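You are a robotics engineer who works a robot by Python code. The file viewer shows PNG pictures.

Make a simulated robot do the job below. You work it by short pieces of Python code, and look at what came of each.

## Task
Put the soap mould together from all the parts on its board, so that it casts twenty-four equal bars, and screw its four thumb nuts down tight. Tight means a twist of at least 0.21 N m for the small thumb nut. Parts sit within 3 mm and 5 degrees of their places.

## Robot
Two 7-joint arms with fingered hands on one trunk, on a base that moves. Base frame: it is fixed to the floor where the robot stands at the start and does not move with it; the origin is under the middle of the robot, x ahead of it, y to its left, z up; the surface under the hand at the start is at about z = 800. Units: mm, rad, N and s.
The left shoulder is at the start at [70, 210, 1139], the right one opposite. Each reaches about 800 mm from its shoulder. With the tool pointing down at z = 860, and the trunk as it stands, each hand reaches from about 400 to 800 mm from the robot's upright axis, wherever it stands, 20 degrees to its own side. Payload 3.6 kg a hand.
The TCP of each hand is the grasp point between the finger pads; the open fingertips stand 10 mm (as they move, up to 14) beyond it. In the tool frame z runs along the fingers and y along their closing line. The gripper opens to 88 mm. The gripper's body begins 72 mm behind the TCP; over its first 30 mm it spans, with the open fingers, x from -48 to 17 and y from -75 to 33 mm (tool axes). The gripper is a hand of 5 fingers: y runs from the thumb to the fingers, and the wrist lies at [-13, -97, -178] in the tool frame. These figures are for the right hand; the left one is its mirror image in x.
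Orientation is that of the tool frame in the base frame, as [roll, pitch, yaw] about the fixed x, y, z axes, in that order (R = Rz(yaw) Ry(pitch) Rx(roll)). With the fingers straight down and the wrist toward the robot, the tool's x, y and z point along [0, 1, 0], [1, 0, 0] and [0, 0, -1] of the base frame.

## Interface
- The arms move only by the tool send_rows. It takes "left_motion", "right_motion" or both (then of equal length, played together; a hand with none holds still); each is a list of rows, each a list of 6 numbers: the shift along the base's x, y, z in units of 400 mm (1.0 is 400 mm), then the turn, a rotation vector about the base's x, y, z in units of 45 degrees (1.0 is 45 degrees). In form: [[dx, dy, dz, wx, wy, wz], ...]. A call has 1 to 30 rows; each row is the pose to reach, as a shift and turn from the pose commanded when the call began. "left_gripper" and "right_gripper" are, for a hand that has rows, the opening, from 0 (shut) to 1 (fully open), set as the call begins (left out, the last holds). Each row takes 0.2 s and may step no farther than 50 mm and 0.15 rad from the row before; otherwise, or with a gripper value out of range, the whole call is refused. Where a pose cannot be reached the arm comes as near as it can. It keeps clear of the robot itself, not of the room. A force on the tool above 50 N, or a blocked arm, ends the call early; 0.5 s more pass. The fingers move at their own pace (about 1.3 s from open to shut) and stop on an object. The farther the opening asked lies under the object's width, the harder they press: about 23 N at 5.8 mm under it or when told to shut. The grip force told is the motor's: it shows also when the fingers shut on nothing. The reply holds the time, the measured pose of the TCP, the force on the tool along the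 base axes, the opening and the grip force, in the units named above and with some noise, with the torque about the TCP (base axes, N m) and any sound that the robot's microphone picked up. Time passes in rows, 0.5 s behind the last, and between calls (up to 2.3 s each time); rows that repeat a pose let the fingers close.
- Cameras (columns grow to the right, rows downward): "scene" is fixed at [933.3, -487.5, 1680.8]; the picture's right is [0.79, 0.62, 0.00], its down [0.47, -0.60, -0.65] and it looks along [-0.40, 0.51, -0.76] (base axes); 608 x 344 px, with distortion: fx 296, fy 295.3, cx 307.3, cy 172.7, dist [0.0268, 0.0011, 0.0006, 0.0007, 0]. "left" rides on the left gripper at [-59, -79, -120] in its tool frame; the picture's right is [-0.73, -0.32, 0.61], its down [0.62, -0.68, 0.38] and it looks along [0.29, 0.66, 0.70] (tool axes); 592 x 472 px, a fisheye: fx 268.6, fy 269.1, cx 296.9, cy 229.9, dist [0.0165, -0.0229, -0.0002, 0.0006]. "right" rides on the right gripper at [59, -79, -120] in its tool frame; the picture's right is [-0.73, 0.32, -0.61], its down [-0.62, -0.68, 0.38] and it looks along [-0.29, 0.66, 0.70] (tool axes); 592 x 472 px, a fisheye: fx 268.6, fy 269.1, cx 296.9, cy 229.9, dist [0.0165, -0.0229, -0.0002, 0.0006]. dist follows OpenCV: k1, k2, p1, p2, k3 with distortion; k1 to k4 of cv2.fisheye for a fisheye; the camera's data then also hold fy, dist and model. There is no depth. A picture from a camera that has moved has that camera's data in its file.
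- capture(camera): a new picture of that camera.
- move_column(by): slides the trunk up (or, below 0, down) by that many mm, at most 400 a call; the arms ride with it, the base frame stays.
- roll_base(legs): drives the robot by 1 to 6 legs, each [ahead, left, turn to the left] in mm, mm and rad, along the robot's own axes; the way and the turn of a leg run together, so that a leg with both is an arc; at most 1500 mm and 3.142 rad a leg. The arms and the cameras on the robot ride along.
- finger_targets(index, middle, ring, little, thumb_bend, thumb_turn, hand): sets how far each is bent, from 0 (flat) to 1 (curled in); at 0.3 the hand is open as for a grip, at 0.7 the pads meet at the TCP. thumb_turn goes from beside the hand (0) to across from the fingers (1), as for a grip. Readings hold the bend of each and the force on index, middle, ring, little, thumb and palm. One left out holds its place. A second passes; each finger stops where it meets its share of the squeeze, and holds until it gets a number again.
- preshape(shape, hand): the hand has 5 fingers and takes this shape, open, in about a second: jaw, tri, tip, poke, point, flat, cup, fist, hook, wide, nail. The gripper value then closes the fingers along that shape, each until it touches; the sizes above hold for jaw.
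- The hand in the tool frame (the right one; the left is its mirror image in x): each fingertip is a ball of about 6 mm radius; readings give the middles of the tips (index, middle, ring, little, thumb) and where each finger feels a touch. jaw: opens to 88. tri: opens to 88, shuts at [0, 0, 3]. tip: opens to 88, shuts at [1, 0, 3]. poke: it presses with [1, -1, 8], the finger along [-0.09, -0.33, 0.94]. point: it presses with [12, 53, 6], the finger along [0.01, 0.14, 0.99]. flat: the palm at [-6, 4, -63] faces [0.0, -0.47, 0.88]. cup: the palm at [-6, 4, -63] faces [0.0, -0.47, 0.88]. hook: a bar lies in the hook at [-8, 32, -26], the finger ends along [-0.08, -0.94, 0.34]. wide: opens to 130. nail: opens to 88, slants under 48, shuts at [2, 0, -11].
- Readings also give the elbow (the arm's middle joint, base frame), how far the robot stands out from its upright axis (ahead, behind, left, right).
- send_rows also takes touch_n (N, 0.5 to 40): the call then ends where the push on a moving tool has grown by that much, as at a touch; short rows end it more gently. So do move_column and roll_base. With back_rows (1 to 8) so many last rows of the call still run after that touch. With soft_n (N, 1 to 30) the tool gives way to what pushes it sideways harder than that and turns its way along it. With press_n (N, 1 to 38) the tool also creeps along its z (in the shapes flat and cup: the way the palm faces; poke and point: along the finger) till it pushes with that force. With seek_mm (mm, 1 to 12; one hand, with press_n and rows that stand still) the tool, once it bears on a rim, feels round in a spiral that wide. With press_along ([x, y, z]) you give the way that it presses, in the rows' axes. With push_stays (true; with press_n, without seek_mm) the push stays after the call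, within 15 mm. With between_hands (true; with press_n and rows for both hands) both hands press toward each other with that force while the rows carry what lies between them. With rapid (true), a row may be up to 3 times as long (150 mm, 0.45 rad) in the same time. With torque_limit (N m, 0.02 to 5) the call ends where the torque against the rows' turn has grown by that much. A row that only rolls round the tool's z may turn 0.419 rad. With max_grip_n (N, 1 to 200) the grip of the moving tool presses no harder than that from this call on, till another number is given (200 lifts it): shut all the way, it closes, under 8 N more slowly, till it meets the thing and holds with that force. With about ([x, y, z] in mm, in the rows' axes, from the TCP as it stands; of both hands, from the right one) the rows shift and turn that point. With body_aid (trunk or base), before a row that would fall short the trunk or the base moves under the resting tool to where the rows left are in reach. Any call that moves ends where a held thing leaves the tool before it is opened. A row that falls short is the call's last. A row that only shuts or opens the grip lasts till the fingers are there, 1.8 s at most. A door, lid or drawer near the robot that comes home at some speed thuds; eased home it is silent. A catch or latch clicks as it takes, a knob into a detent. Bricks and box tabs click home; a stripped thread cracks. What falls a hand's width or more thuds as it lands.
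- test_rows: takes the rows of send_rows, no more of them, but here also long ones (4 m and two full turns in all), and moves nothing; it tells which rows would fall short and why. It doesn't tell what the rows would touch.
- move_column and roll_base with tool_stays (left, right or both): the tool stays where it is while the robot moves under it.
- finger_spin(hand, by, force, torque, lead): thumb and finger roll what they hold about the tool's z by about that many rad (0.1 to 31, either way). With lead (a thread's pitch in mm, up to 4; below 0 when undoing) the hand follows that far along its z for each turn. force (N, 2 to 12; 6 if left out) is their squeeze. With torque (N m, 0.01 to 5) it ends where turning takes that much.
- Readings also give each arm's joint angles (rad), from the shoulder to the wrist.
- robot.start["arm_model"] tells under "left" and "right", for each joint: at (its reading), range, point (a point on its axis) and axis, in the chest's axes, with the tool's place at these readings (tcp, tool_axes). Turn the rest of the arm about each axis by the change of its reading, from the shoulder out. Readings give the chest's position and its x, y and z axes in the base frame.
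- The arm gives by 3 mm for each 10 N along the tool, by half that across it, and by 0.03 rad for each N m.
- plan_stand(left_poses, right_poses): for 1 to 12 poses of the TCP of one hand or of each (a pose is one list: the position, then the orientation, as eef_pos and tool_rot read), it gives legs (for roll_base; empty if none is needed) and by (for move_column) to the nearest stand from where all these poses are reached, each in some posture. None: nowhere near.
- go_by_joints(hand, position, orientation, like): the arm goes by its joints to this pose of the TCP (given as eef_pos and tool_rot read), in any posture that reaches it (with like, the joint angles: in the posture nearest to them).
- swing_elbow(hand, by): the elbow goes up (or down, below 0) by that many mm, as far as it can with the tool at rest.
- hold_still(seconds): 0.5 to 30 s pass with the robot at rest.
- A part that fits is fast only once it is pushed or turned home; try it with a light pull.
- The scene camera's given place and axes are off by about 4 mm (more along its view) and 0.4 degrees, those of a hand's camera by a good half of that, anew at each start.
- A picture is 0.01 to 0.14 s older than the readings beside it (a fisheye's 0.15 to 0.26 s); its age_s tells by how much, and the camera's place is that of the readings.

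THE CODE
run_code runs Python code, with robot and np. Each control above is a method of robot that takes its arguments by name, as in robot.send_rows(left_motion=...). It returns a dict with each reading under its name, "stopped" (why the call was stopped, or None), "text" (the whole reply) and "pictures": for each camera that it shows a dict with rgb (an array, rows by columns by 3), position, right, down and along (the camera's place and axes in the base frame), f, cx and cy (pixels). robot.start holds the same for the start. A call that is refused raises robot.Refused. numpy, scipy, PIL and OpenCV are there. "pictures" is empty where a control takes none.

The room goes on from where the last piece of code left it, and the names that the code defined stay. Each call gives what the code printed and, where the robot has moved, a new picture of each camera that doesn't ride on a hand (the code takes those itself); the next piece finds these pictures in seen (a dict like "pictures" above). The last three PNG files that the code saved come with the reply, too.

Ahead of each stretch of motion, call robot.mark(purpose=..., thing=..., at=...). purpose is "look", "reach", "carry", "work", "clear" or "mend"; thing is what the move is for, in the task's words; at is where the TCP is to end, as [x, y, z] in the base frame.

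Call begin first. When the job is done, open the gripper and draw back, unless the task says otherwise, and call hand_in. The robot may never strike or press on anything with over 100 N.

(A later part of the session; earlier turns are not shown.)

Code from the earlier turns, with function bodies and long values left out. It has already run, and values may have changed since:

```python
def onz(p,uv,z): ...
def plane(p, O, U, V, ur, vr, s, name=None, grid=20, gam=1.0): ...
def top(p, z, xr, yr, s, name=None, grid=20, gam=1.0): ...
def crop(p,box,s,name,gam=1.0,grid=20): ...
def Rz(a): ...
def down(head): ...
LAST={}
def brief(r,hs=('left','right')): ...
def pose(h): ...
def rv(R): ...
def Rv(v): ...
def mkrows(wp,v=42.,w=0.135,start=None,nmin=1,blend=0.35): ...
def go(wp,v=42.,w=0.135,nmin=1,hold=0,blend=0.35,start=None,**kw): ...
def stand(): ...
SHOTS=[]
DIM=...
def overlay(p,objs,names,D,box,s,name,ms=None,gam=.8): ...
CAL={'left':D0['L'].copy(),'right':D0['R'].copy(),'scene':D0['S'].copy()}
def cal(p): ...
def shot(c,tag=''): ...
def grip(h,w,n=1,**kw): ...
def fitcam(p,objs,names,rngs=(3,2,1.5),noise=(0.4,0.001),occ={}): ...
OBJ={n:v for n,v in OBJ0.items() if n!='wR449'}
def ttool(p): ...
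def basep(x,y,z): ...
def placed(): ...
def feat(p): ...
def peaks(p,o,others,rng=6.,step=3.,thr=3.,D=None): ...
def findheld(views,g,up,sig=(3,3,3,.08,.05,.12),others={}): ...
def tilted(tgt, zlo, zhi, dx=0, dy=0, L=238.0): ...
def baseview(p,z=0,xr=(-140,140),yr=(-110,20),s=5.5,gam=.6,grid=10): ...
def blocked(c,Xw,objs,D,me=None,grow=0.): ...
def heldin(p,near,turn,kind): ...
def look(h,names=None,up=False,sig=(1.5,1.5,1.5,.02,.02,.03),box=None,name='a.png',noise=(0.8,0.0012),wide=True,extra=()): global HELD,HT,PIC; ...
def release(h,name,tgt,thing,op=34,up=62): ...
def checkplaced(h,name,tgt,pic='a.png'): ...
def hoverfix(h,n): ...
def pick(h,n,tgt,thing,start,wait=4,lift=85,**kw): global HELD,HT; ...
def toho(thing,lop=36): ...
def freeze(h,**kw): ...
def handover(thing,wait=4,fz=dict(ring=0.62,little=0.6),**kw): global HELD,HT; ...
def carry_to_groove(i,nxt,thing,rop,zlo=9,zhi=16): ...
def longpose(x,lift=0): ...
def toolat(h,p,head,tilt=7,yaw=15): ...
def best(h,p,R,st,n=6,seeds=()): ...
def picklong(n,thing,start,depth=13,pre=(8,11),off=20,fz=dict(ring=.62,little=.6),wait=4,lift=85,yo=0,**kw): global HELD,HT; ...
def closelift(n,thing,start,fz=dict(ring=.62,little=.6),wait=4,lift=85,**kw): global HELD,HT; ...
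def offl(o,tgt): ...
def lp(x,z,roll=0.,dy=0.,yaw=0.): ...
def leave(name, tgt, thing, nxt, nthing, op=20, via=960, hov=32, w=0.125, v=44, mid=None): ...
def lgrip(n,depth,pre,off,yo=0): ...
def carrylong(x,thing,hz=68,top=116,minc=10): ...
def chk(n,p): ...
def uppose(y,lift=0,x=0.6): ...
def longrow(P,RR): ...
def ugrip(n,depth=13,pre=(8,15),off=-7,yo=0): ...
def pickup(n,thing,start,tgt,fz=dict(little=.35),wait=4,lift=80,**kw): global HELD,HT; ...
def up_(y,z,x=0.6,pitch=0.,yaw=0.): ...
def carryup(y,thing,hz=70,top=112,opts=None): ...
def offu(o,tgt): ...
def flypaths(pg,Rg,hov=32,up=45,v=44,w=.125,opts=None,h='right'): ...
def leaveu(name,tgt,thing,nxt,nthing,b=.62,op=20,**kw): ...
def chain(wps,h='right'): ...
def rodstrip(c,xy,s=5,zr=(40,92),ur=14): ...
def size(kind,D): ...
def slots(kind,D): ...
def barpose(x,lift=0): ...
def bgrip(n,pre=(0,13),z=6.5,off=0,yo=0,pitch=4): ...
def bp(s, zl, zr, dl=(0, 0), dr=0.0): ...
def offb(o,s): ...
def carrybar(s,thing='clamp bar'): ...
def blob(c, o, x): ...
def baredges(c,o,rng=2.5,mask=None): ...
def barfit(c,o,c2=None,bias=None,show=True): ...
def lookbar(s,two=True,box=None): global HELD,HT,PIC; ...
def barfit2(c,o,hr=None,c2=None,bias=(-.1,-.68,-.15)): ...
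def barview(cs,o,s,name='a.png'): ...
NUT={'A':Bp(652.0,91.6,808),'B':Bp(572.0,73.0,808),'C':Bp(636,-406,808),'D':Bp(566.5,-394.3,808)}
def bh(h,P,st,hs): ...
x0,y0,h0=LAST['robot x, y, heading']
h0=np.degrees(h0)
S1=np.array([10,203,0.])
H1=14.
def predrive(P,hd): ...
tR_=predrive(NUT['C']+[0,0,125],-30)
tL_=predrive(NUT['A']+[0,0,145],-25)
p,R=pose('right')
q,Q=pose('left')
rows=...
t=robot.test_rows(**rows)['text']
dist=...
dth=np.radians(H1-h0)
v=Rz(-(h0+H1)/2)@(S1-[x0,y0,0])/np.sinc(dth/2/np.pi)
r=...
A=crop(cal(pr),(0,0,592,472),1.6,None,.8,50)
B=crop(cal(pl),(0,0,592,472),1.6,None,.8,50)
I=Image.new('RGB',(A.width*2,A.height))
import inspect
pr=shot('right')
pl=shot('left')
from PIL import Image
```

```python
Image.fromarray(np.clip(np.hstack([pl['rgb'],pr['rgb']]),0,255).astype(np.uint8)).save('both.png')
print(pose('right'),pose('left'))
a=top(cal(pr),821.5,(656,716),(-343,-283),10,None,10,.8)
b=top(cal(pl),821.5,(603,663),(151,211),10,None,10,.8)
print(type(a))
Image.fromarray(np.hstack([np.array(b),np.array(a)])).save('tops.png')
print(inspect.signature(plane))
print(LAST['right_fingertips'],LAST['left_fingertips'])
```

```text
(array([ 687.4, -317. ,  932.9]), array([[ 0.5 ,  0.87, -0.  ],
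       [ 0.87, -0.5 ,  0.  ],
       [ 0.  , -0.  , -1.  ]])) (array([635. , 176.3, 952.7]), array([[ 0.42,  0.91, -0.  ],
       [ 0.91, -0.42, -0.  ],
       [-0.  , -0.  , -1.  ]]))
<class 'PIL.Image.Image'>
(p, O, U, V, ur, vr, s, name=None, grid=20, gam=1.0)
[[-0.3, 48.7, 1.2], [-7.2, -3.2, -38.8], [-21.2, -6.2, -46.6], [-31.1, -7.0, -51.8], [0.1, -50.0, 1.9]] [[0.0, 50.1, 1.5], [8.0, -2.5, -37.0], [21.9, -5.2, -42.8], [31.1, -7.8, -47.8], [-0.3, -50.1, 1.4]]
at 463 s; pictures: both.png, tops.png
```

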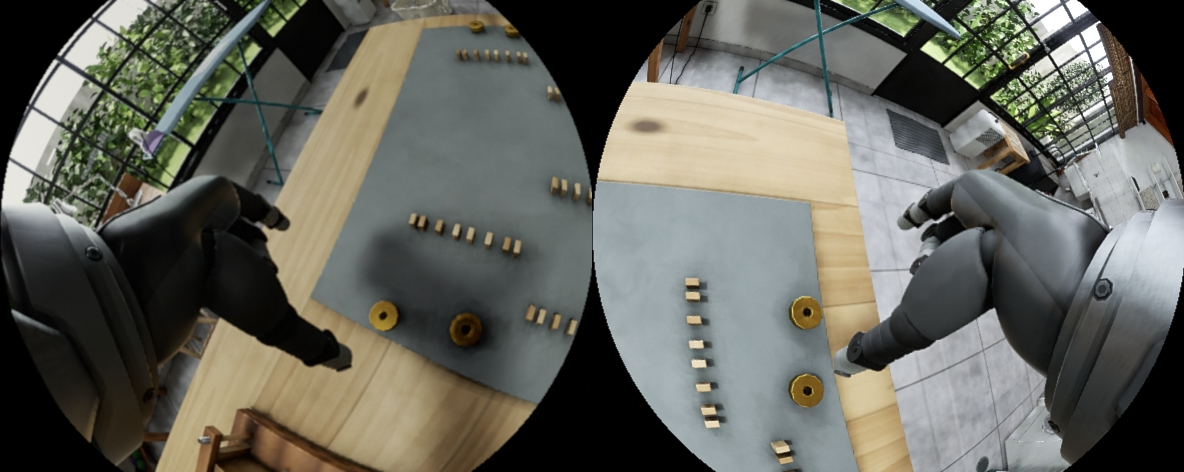

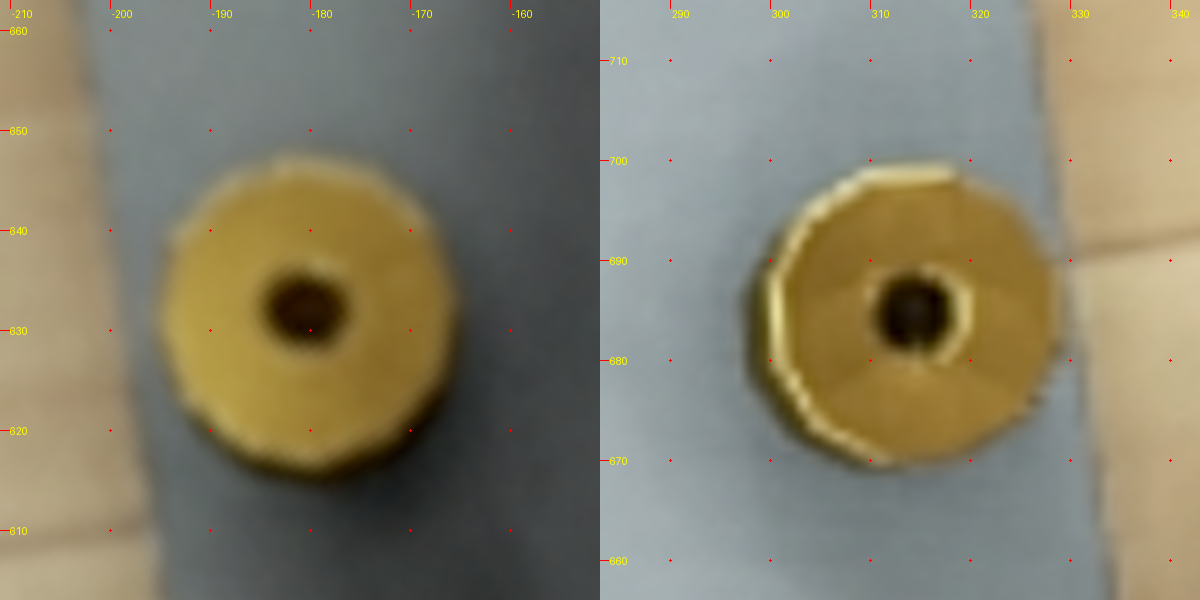

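```python
NUT['A']=np.array([632.3,180.3]);NUT['C']=np.array([684.5,-314.3])
print(onz(cal(pr),(214,390),821.5),onz(cal(pl),(465,328),821.5))
wp={'right':[(np.r_[NUT['C'],836],down(-30))],'left':[(np.r_[NUT['A'],836],down(-25))]}
rows=mkrows(wp,v=30);t=robot.test_rows(**rows)['text'];print(t[:300])
```

```text
[ 614.98 -310.66  821.5 ] [555.89 150.35 821.5 ]
every row is in reach
left fingertips at the last pose, as now bent (base frame): [[677.0, 159.0, 834.0], [633.0, 188.0, 875.0], [635.0, 201.0, 882.0], [639.0, 211.0, 888.0], [587.0, 201.0, 835.0]]
right fingertips at the last pose, as now bent (base frame): [[727.0, -339.0, 834.0], [678.0, -319.0,
at 466 s; pictures: scene
```

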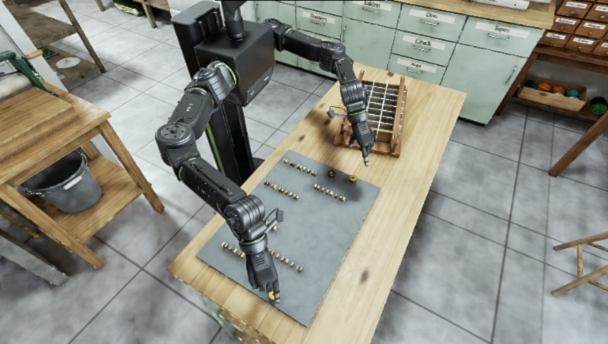

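```python
NUT['D']=np.array([615.0,-310.7]);NUT['B']=np.array([555.9,150.4])
robot.mark(purpose='reach',thing='thumb nuts',at=[684.5,-314.3,819])
r=go(wp,v=30,hold=2,left_gripper=46/88,right_gripper=46/88)
print(r['right_fingertips'],r['left_fingertips'])
pr=shot('right'); pl=shot('left')
def u8(p): return np.clip(p['rgb'],0,255).astype(np.uint8)
Image.fromarray(np.hstack([u8(pl),u8(pr)])).save('both.png')
a=top(cal(pr),821.5,(656,716),(-343,-283),10,None,10,.8)
b=top(cal(pl),821.5,(603,663),(151,211),10,None,10,.8)
Image.fromarray(np.hstack([np.array(b),np.array(a)])).save('tops.png')
print(pr['tp'],pl['tp'])
```

```text
t 467.3 stopped: None
  right [ 684.6 -314.7  835.3] [-3.14  -0.002  1.048] F [-0.3, 0.7, 0.1] T [0.0, -0.02, 0.01] w 45.4 grip 0.1 [0.1, 0.0, 0.0, 0.1, 0.1, 0.0]
  left [631.4 180.8 836. ] [-3.14   0.002  1.136] F [-1.7, -0.1, 0.5] T [0.02, -0.03, 0.02] w 45.6 grip 0.1 [0.0, 0.0, 0.0, 0.0, 0.1, 0.0]
  | left joints allow a turn about the tool's z of: [0.698, -0.873]
  | right joints allow a turn about the tool's z of: [1.047, -0.698]
[[0.5, 28.9, 2.9], [-7.4, -3.0, -39.8], [-21.2, -6.7, -46.3], [-31.1, -7.0, -51.8], [-0.4, -29.9, 3.3]] [[0.3, 29.2, 4.0], [8.4, -2.9, -39.4], [21.3, -6.6, -47.3], [32.0, -6.5, -51.5], [-1.3, -28.3, 2.4]]
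[ 684.6 -314.7  835.3] [631.4 180.8 836. ]
at 467 s; pictures: scene, both.png, tops.png
```

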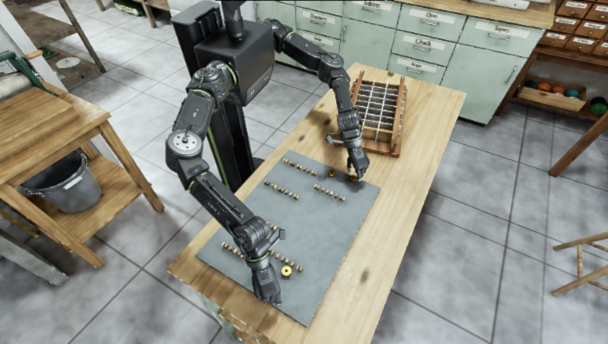

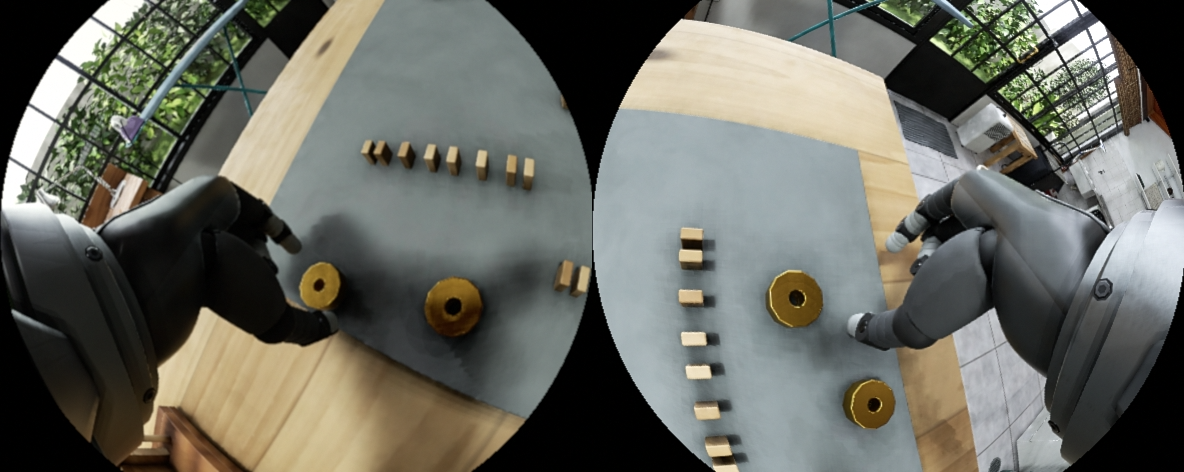

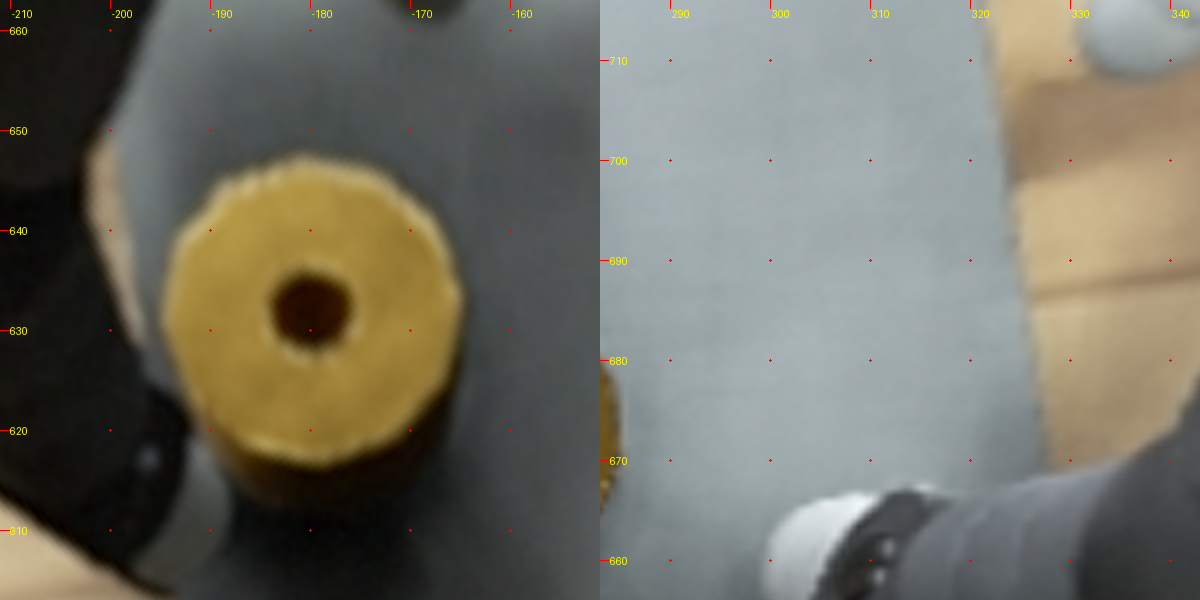

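```python
print(r['text'])
pr2=shot('right');ps=shot('scene')
for p in (pr,pr2):
    print(onz(cal(p),(204.5,298),821.5),onz(cal(p),(283,405),821.5),p.get('age_s'))
a=top(cal(pr2),821.5,(590,730),(-350,-230),6,'tops.png',10,.8)
crop(pr2,(140,210,340,450),4,'c.png',.8)
crop(ps,(230,220,330,320),8,'s.png',.8)
print(np.array(rows['right_motion'])*[400,400,400,45,45,45])
```

```text
time_s: 467.3
left_eef_pos: [631.4, 180.8, 836.0]
left_tool_rot: [-3.14, 0.002, 1.136]
left_force: [-1.7, -0.1, 0.5]
left_mean force: [0.06, -0.1, -0.5]
left_wrist_torque: [0.02, -0.03, 0.02]
left_width: 45.6
left_finger_force: 0.1
left_shape: tip
left_bend: [0.49, 0.93, 0.95, 0.96, 0.49, 1.0]
left_finger forces: [0.0, 0.0, 0.0, 0.0, 0.1, 0.0]
left_fingertips: [[0.3, 29.2, 4.0], [8.4, -2.9, -39.4], [21.3, -6.6, -47.3], [32.0, -6.5, -51.5], [-1.3, -28.3, 2.4]]
left_joint angles: [1.391, -0.113, -1.583, 0.962, 1.112, -0.892, 0.527]
left_elbow: [334.4, 432.9, 1048.6]
right_eef_pos: [684.6, -314.7, 835.3]
right_tool_rot: [-3.14, -0.002, 1.048]
right_force: [-0.3, 0.7, 0.1]
right_mean force: [0.16, -0.1, -0.18]
right_wrist_torque: [0.0, -0.02, 0.01]
right_width: 45.4
right_finger_force: 0.1
right_shape: tip
right_bend: [0.49, 0.93, 0.95, 0.96, 0.49, 1.0]
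right_finger forces: [0.1, 0.0, 0.0, 0.1, 0.1, 0.0]
right_fingertips: [[0.5, 28.9, 2.9], [-7.4, -3.0, -39.8], [-21.2, -6.7, -46.3], [-31.1, -7.0, -51.8], [-0.4, -29.9, 3.3]]
right_joint angles: [1.611, 1.269, -1.963, 1.018, 1.346, -0.731, 0.723]
right_elbow: [310.2, -234.9, 1096.5]
left joints allow a turn about the tool's z of: [0.698, -0.873]
right joints allow a turn about the tool's z of: [1.047, -0.698]
trunk travel left (down, up): [-637.0, 303.0]
robot x, y, heading: [13.3, 197.5, 0.243]
stands out: [646.0, 267.0, 267.0, 712.0]
chest position: [14.7, 198.3, 1101.5]
chest axes: [[0.9707, 0.2401, -0.003], [-0.2401, 0.9707, 0.0024], [0.0035, -0.0016, 1.0]]
[ 672.47 -270.4   821.5 ] [ 612.32 -313.32  821.5 ] 0.171
[ 672.47 -270.4   821.5 ] [ 612.32 -313.32  821.5 ] 0.171
[[ -0.22   0.21  -7.41  -0.01  -0.    -0.  ]
 [ -0.89   0.83 -29.64  -0.04  -0.01  -0.01]
 [ -1.55   1.45 -51.87  -0.08  -0.01  -0.02]
 [ -2.22   2.06 -74.1   -0.11  -0.02  -0.04]
 [ -2.73   2.54 -91.2   -0.14  -0.02  -0.04]
 [ -2.9    2.7  -96.9   -0.14  -0.02  -0.05]]
at 467 s; pictures: tops.png, c.png, s.png
```

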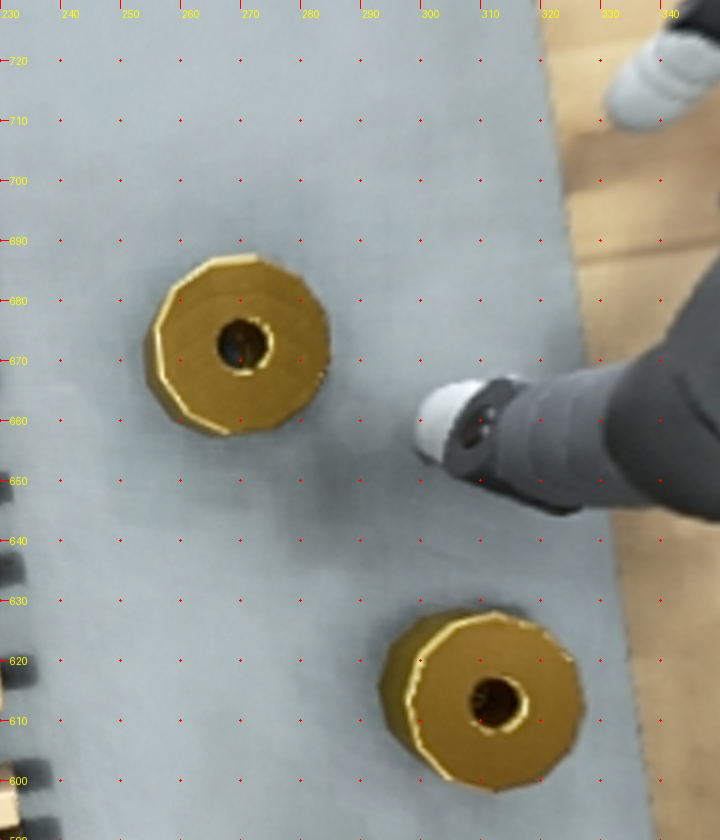

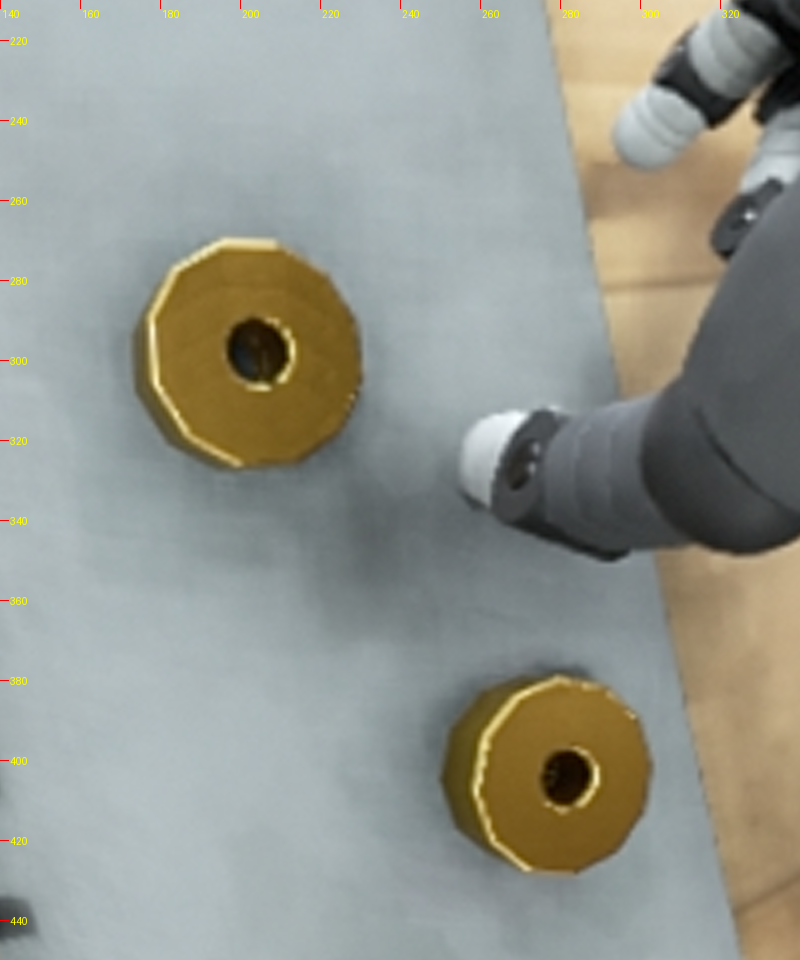

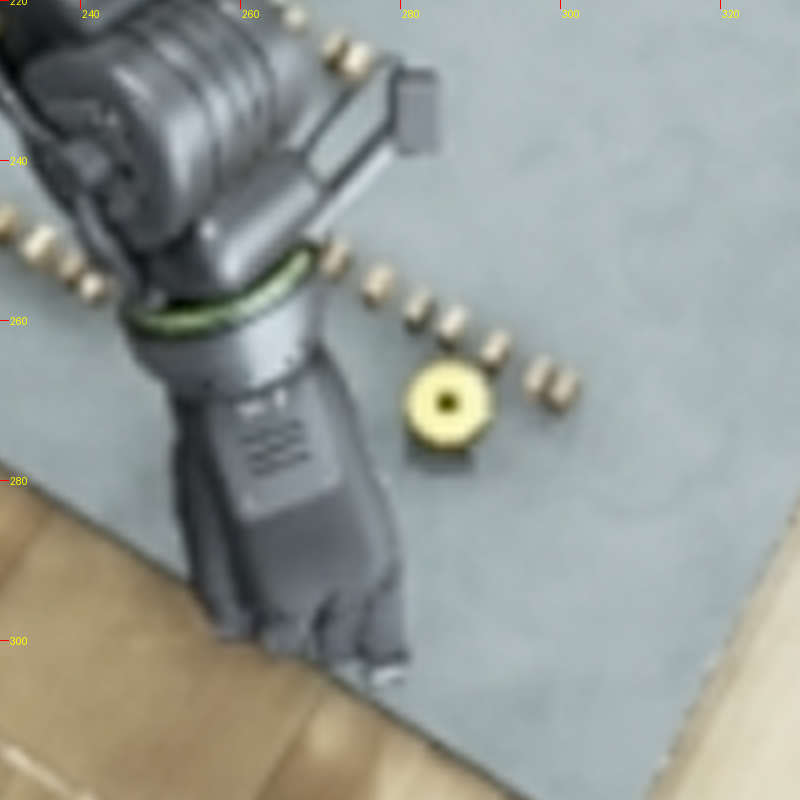

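```python
print(onz(cal(ps),(286,270.3),821.5) if 'scene' in CAL else onz(ps,(286,270.3),821.5))
NUT['C']=np.array([672.5,-270.4]);NUT['A']=np.array([632.3,180.0])
wp={'right':[(np.array([679.5,-296,846]),down(-30)),(np.r_[NUT['C'],842],down(-30)),(np.r_[NUT['C'],830],down(-30)),(np.r_[NUT['C'],819.3],down(-30))],'left':[(np.r_[NUT['A'],828],down(-25)),(np.r_[NUT['A'],819.3],down(-25))]}
rows=mkrows(wp,v=12,blend=.25);t=robot.test_rows(**rows)['text'];print(t[:60]);print(np.array(rows['right_motion'])[:,:3]*400)
if 'every row is in reach' in t:
    robot.mark(purpose='mend',thing='thumb nut',at=[672.5,-270.4,819.3])
    r=go(wp,v=12,blend=.25,hold=2)
    pr=shot('right'); pl=shot('left')
    Image.fromarray(np.hstack([u8(pl),u8(pr)])).save('both.png')
    def ntop(p,z,c,hw=30,s=10): return np.array(top(cal(p),z,(c[0]-hw,c[0]+hw),(c[1]-hw,c[1]+hw),s,None,10,.8))
    Image.fromarray(np.hstack([ntop(pl,821.5,pl['tp']),ntop(pr,821.5,pr['tp'])])).save('tops.png')
    print(pl['tp'],pr['tp'])
```

```text
[ 670.49 -243.33  821.5 ]
every row is in reach
left fingertips at the last pose, as n
[[ -0.85   3.11   1.78]
 [ -3.4   12.46   7.13]
 [ -6.16  22.57  10.03]
 [ -9.04  33.13   8.45]
 [-11.87  43.47   6.19]
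 [-12.1   44.3   -4.65]
 [-12.1   44.3  -13.16]
 [-12.1   44.3  -16.  ]]
t 469.4 stopped: None
  right [ 673.2 -268.7  819.6] [ 3.136 -0.001  1.047] F [-0.6, 0.2, 0.0] T [-0.05, -0.01, -0.01] w 45.4 grip 0.0 [0.0, 0.1, 0.0, 0.1, 0.0, 0.0]
  left [632.4 180.  819.2] [-3.14   0.002  1.136] F [0.3, 0.0, 0.2] T [0.03, 0.04, -0.02] w 45.6 grip 0.1 [0.0, 0.0, 0.1, 0.1, 0.1, 0.0]
  | left joints allow a turn about the tool's z of: [0.524, -0.873]
  | right joints allow a turn about the tool's z of: [1.222, -0.349]
[632.4 180.  819.2] [ 673.2 -268.7  819.6]
at 469 s; pictures: scene, both.png, tops.png
```

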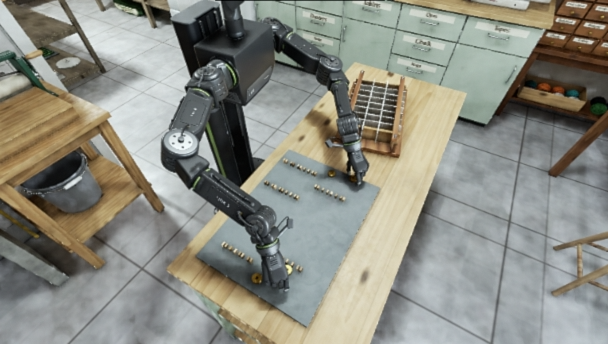

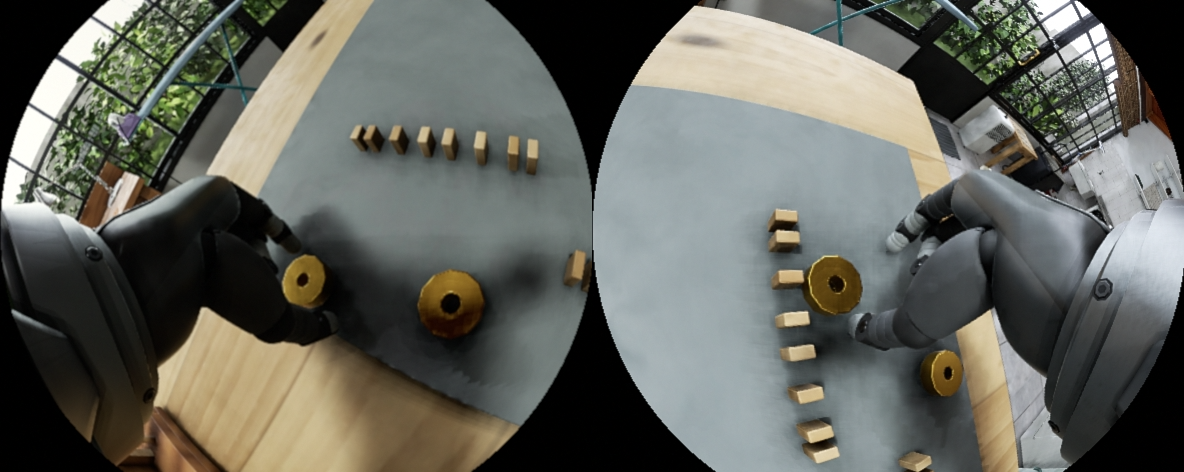

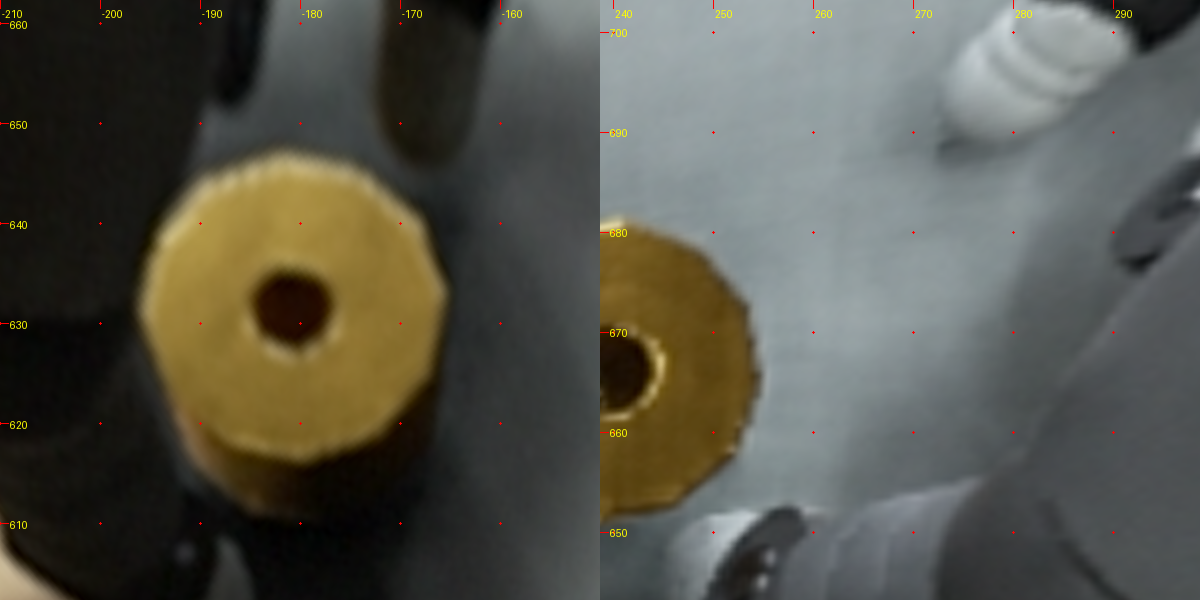

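```python
r=robot.hold_still(seconds=0.5);brief(r)
pr2=shot('right');ps=shot('scene');pl2=shot('left')
a=top(cal(pr2),821.5,(590,730),(-330,-190),6,'tops.png',10,.8)
crop(pr2,(160,200,400,420),4,'c.png',.8)
crop(ps,(230,220,330,320),8,'s.png',.8)
```

```text
t 469.9 stopped: None
  left [632.4 179.9 819.2] [-3.14   0.002  1.136] F [0.0, 0.1, -0.3] T [0.0, 0.02, -0.01] w 45.6 grip 0.0 [0.0, 0.0, 0.0, 0.1, 0.1, 0.0]
  right [ 673.3 -268.7  819.7] [ 3.136 -0.001  1.047] F [0.0, -0.1, 0.1] T [0.03, -0.01, 0.0] w 45.4 grip 0.0 [0.1, 0.1, 0.1, 0.0, 0.0, 0.1]
at 470 s; pictures: scene, tops.png, c.png, s.png
```

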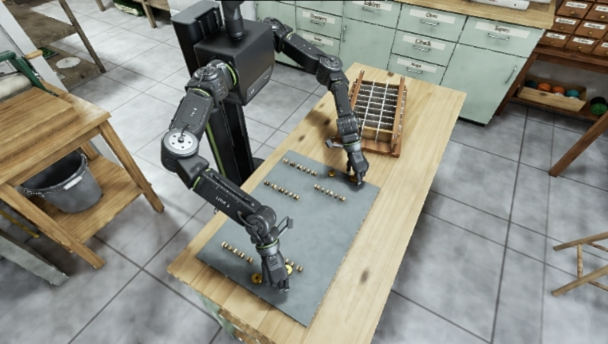

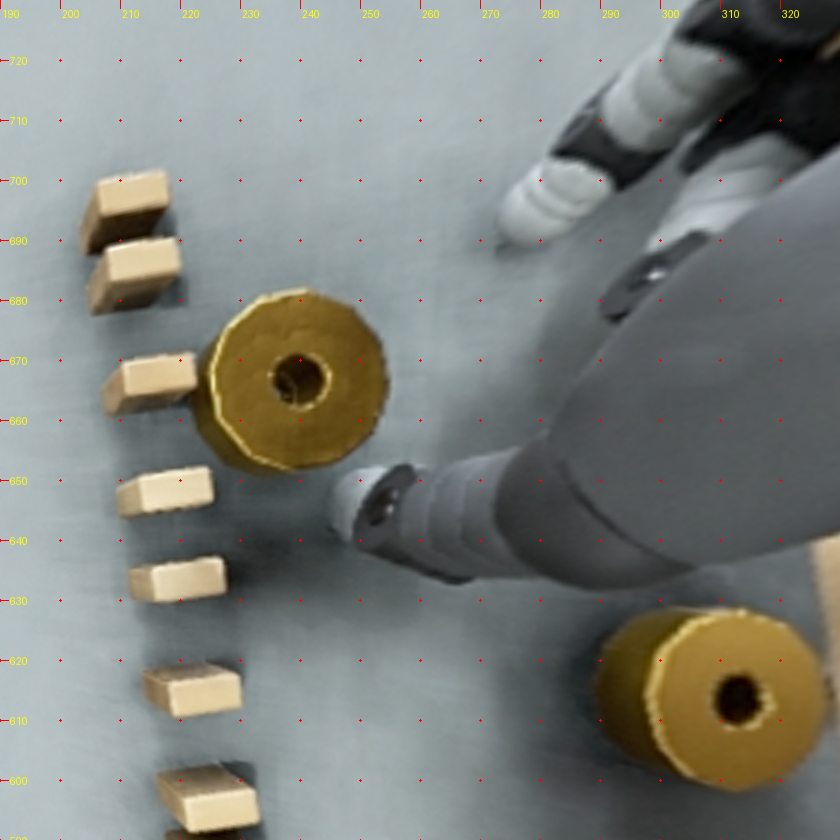

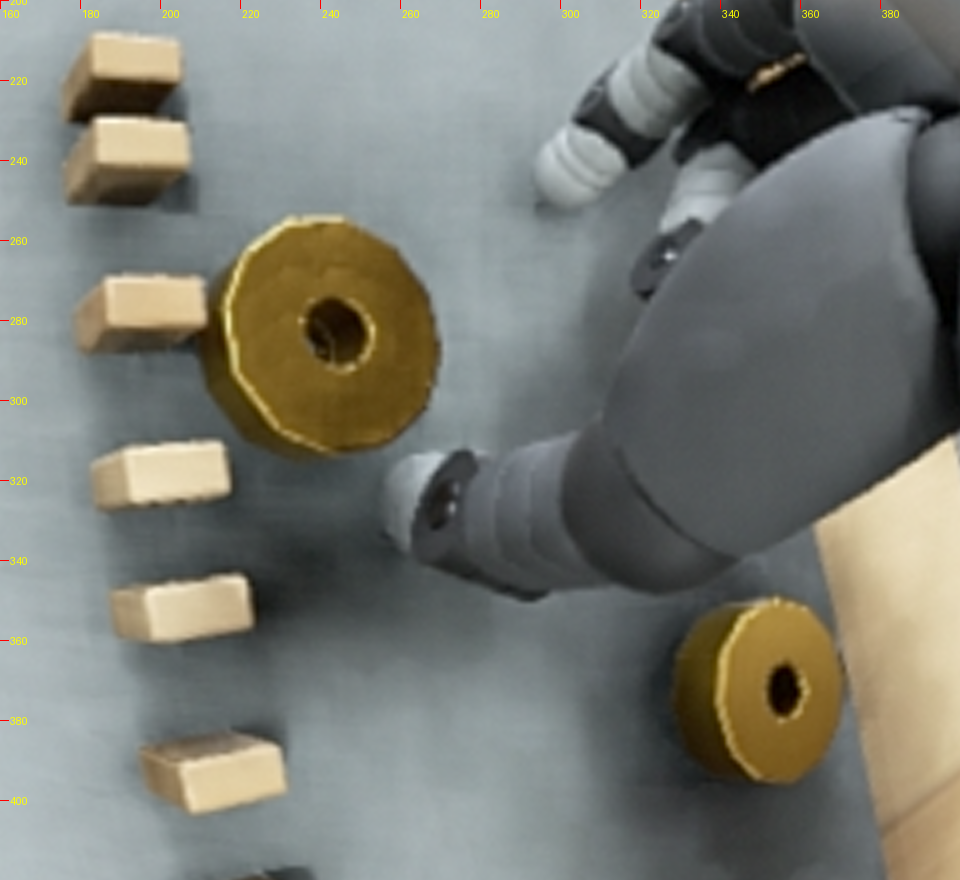

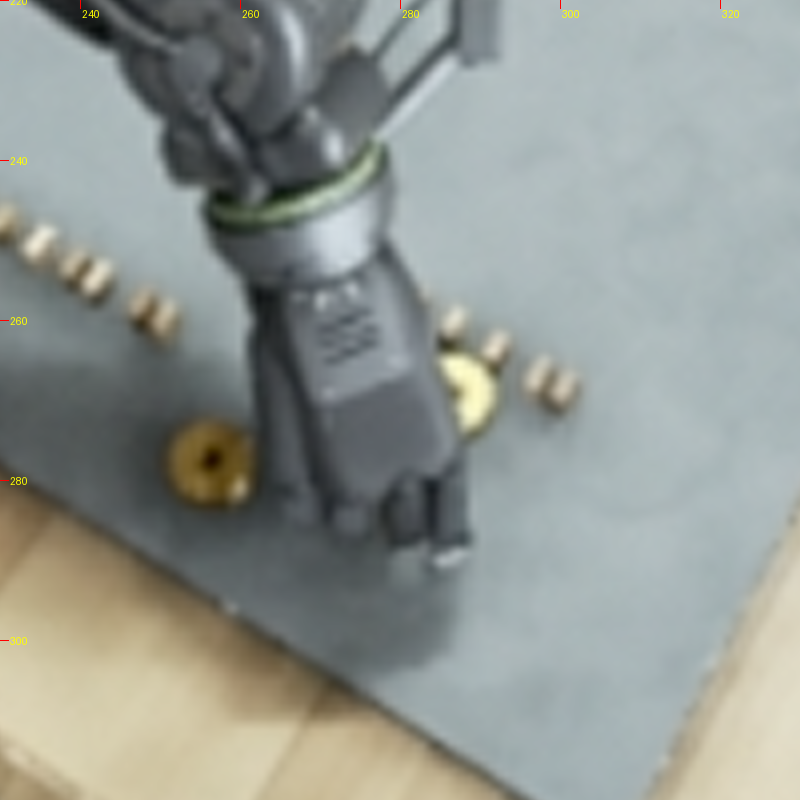

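```python
NUT['C']=np.array([666.5,-239.7]);NUT['D']=np.array([613.5,-312.9])
print(LAST['right_joint angles'],[j['range'] for j in robot.start['arm_model']['right']['joints']] if 'joints' in robot.start['arm_model']['right'] else robot.start['arm_model']['right'])
for hd in (-10,-5,0,5,10):
    wp={'right':[(np.array([673,-264,842.]),down(-26)),(np.r_[NUT['C'],842],down(hd)),(np.r_[NUT['C'],819.5],down(hd))]}
    rows=mkrows(wp,v=14,blend=.25);t=robot.test_rows(**rows)['text'];print(hd,len(rows['right_motion']),t.split('right fingertips')[0][:300])
```

```text
[1.613, 1.306, -1.993, 1.239, 1.131, -0.761, 1.007] {'at': [1.87117, 0.81367, -1.64043, 2.06228, 1.20463, -1.40516, 1.28788], 'range': [[-1.15192, 2.96706], [-0.40143, 2.56563], [-2.56563, 2.56563], [0.03491, 2.51327], [-2.86234, 2.86234], [-1.41372, 1.41372], [-3.00197, 3.00197]], 'point': [[67.1, -142.8, 0.3], [67.1, -210.7, 0.2], [127.5, -277.6, 19.1], [289.0, -413.8, 67.4], [345.4, -334.8, 78.0], [408.5, -147.2, 85.1], [441.8, -147.2, 41.3]], 'axis': [[0.0, -1.0, -0.0004], [0.2982, 0.0004, -0.9545], [0.6556, -0.7268, 0.2046], [-0.2492, 0.0475, 0.9673], [0.319, 0.9471, 0.0357], [0.7646, -0.2795, 0.5808], [0.605, 0.0003, -0.7962]], 'slides': [False, False, False, False, False, False, False], 'tcp': [506.1, -134.5, -92.4], 'tool_axes': [[0.0001, 1.0, 0.0005], [1.0, -0.0001, 0.004], [0.004, 0.0005, -1.0]]}
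-10 7 every row is in reach

-5 8 every row is in reach

0 8 every row is in reach

5 9 every row is in reach

10 9 every row is in reach
at 470 s; pictures: scene
```

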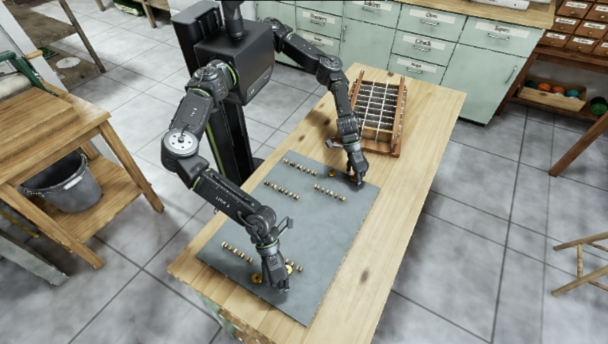

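```python
wp={'right':[(np.array([673.3,-268.7,840.]),down(-29)),(np.r_[NUT['C'],843],down(2)),(np.r_[NUT['C'],834],down(4))],'left':[(np.array([632.4,180.7,819.4]),down(-25))]}
rows=mkrows(wp,v=16,blend=.25);t=robot.test_rows(**rows)['text'];print(t[:30]);print(np.array(rows['right_motion'])[:,[0,1,2,5]]*[400,400,400,45])
assert 'every row is in reach' in t
robot.mark(purpose='mend',thing='thumb nut',at=[666.5,-239.7,819.5])
r=go(wp,v=16,blend=.25,hold=2,left_gripper=0,right_gripper=42/88,max_grip_n=8)
print(r['left_fingertips'],r['right_fingertips'])
pr=shot('right'); pl=shot('left')
Image.fromarray(np.hstack([u8(pl),u8(pr)])).save('both.png')
Image.fromarray(np.hstack([ntop(pl,821.5,pl['tp']),ntop(pr,821.5,pr['tp'],40,7.5)])).save('tops.png')
print(pl['tp'],pr['tp'])
```

```text
every row is in reach
left fin
[[ 0.    0.    4.74  0.24]
 [-0.12  0.5  18.89  1.47]
 [-1.61  6.85 21.01  8.33]
 [-3.11 13.27 21.67 15.2 ]
 [-4.62 19.7  22.34 22.07]
 [-6.13 26.12 23.   28.93]
 [-6.8  29.   17.94 33.2 ]
 [-6.8  29.   14.3  34.01]]
t 472.2 stopped: None
  right [ 666.8 -240.9  835. ] [-3.135  0.     1.639] F [1.0, 0.0, 0.3] T [0.01, 0.01, -0.01] w 41.5 grip 0.1 [0.0, 0.0, 0.0, 0.1, 0.1, 0.1]
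  left [634.1 180.9 819. ] [ 3.141 -0.004  1.133] F [0.4, -0.4, -0.3] T [0.01, -0.01, 0.01] w 22.9 grip 8.5 [7.0, 0.0, 0.0, 0.0, 7.1, 0.0]
  | left joints allow a turn about the tool's z of: [0.524, -0.873]
  | right joints allow a turn about the tool's z of: [1.92, -0.698]
[[-0.5, 15.9, 4.1], [7.3, -2.9, -47.8], [20.7, -5.9, -52.4], [30.9, -6.0, -57.6], [0.2, -19.8, 2.6]] [[-0.5, 27.3, 2.8], [-6.3, -3.3, -39.0], [-22.5, -5.5, -45.8], [-31.1, -7.0, -51.8], [-0.5, -27.0, 2.3]]
[634.1 180.9 819. ] [ 666.8 -240.9  835. ]
at 472 s; pictures: scene, both.png, tops.png
```

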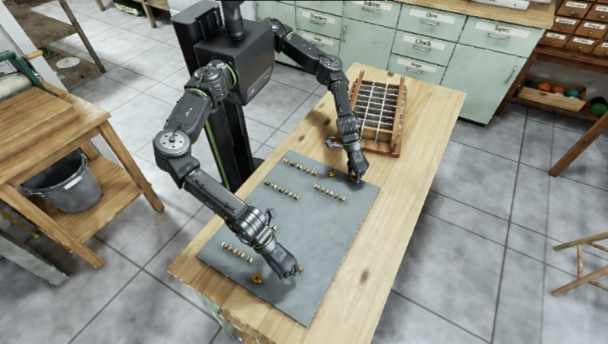

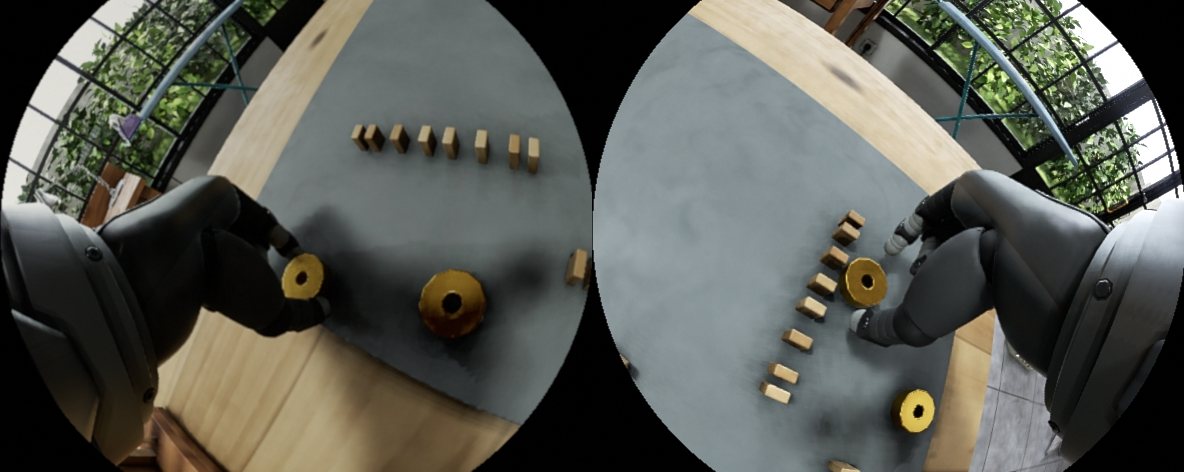

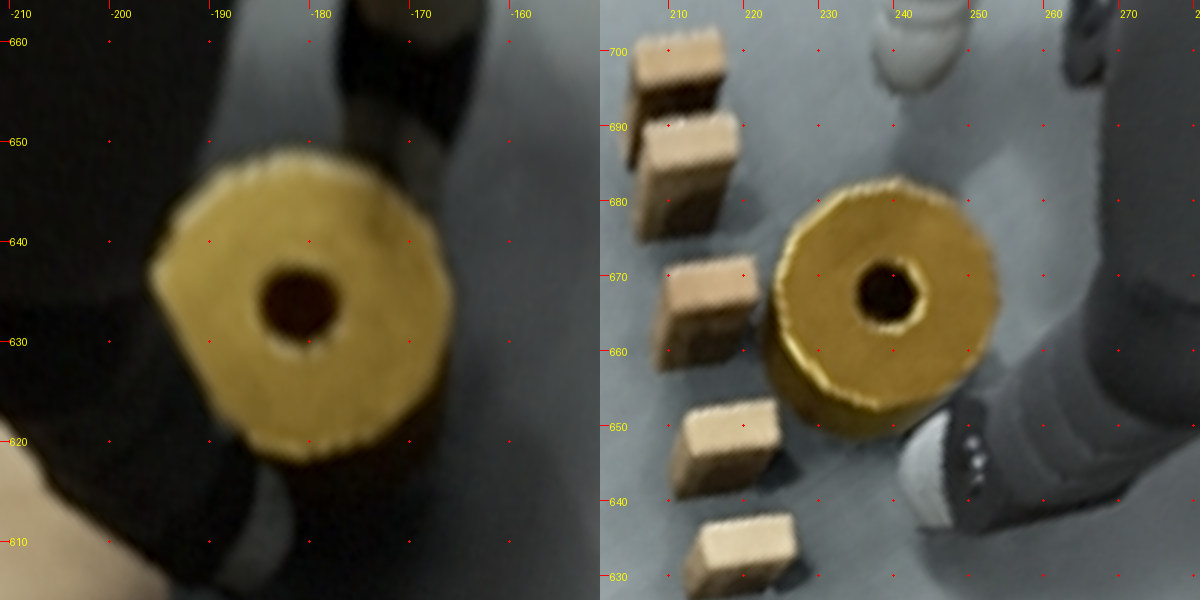

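```python
crop(pl,(250,210,360,350),7,'c.png',.5)
# side views of the nuts from earlier pictures
L=[]
for i,p in enumerate(SHOTS):
    if p['cam']=='scene': continue
    for k,c in (('A',(632.3,180.3)),('B',(555.9,150.4)),('D',(613.5,-312.9))):
        P=np.r_[c,815];d=P-p['position'];D=np.linalg.norm(d)
        el=np.degrees(np.arcsin(-d[2]/D))
        if d@p['along']/D>0.6 and el<35 and D<400: L.append((round(D),round(el),i,k))
print(sorted(L)[:30])
print(r['text'])
```

```text
[(305, 34, 2, 'D'), (311, 34, 97, 'A'), (331, 31, 90, 'D'), (336, 31, 107, 'D'), (339, 33, 84, 'A'), (345, 30, 115, 'B'), (350, 29, 90, 'A'), (352, 32, 116, 'B'), (360, 28, 14, 'A'), (363, 27, 14, 'B'), (364, 29, 13, 'A'), (365, 29, 12, 'A'), (368, 28, 13, 'B'), (368, 30, 59, 'A'), (369, 28, 12, 'B'), (369, 31, 11, 'A'), (372, 30, 11, 'B'), (378, 32, 9, 'A'), (382, 32, 9, 'B'), (391, 29, 36, 'A')]
time_s: 472.2
left_eef_pos: [634.1, 180.9, 819.0]
left_tool_rot: [3.141, -0.004, 1.133]
left_force: [0.4, -0.4, -0.3]
left_mean force: [0.04, 0.02, -0.13]
left_wrist_torque: [0.01, -0.01, 0.01]
left_width: 22.9
left_finger_force: 8.5
left_shape: tip
left_bend: [0.6, 1.0, 1.0, 1.0, 0.58, 1.0]
left_finger forces: [7.0, 0.0, 0.0, 0.0, 7.1, 0.0]
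left_fingertips: [[-0.5, 15.9, 4.1], [7.3, -2.9, -47.8], [20.7, -5.9, -52.4], [30.9, -6.0, -57.6], [0.2, -19.8, 2.6]]
left_touch: [[-0.7, 12.6, 2.8], -, -, -, [0.3, -14.9, 2.1]]
left_joint angles: [1.356, -0.129, -1.595, 0.923, 1.086, -0.859, 0.52]
left_elbow: [332.8, 425.3, 1040.2]
right_eef_pos: [666.8, -240.9, 835.0]
right_tool_rot: [-3.135, 0.0, 1.639]
right_force: [1.0, 0.0, 0.3]
right_mean force: [-0.29, 0.18, -0.11]
right_wrist_torque: [0.01, 0.01, -0.01]
right_width: 41.5
right_finger_force: 0.1
right_shape: tip
right_bend: [0.51, 0.93, 0.95, 0.96, 0.52, 1.0]
right_finger forces: [0.0, 0.0, 0.0, 0.1, 0.1, 0.1]
right_fingertips: [[-0.5, 27.3, 2.8], [-6.3, -3.3, -39.0], [-22.5, -5.5, -45.8], [-31.1, -7.0, -51.8], [-0.5, -27.0, 2.3]]
right_joint angles: [1.573, 1.37, -1.88, 1.227, 1.658, -0.641, 0.024]
right_elbow: [286.5, -254.4, 1095.7]
left joints allow a turn about the tool's z of: [0.524, -0.873]
right joints allow a turn about the tool's z of: [1.92, -0.698]
trunk travel left (down, up): [-641.0, 299.0]
robot x, y, heading: [13.3, 197.5, 0.243]
stands out: [647.0, 267.0, 268.0, 641.0]
chest position: [15.5, 199.4, 1104.5]
chest axes: [[0.9707, 0.2401, -0.003], [-0.2401, 0.9707, 0.0024], [0.0035, -0.0016, 1.0]]
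at 472 s; pictures: c.png
```

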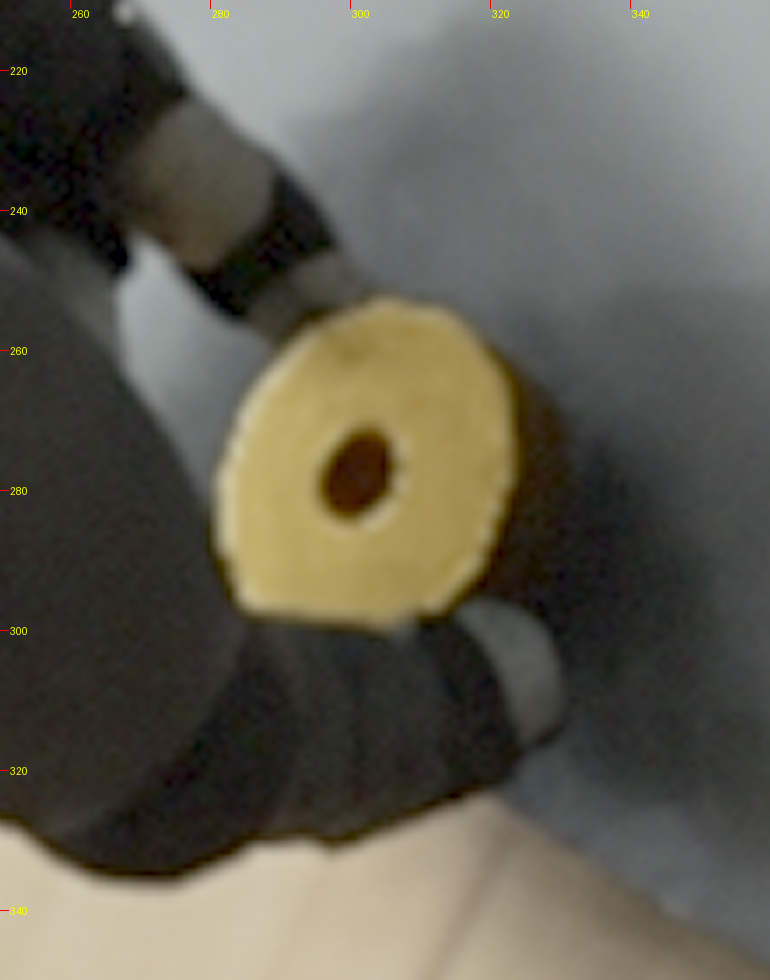

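```python
robot.mark(purpose='reach',thing='thumb nut',at=[667.4,-239.5,819.4])
r=go({'right':[(np.array([667.4,-239.5,826]),down(4)),(np.array([667.4,-239.5,819.4]),down(4))]},v=8,blend=.25)
pr=shot('right')
Image.fromarray(ntop(pr,821.5,pr['tp'],40,7.5)).save('tops.png');print(pr['tp'])
c=onz(cal(pr),(296,276),821.5)
assert max(r['right_finger forces'])<.5 and np.linalg.norm(r['right_force'])<3
r=robot.send_rows(right_motion=[[0]*6],right_gripper=0,max_grip_n=8);brief(r,['right']);print(r['right_fingertips'],r.get('right_touch'))
pr=shot('right');crop(pr,(230,210,360,350),6,'c.png',.7)
```

```text
t 473.4 stopped: None
  right [ 665.  -240.7  819. ] [-3.142 -0.005  1.638] F [-0.4, 0.2, -1.0] T [-0.01, -0.02, 0.03] w 41.5 grip 0.1 [0.0, 0.0, 0.0, 0.0, 0.0, 0.1]
  | right joints allow a turn about the tool's z of: [0.0, 0.0]
[ 665.  -240.7  819. ]
t 475.0 stopped: None
  right [ 665.  -240.6  818.8] [-3.142 -0.005  1.638] F [-0.8, 0.0, 0.1] T [0.0, -0.01, -0.01] w 25.1 grip 7.9 [6.3, 0.1, 0.1, 0.0, 6.2, 0.1]
  | right joints allow a turn about the tool's z of: [0.0, 0.0]
[[-0.5, 18.1, 2.8], [-7.1, -3.5, -45.2], [-19.4, -5.5, -51.0], [-30.2, -6.8, -55.5], [0.3, -17.8, 2.2]] [[-0.4, 15.3, 3.1], None, None, None, [1.3, -14.1, 1.7]]
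at 475 s; pictures: scene, tops.png, c.png
```

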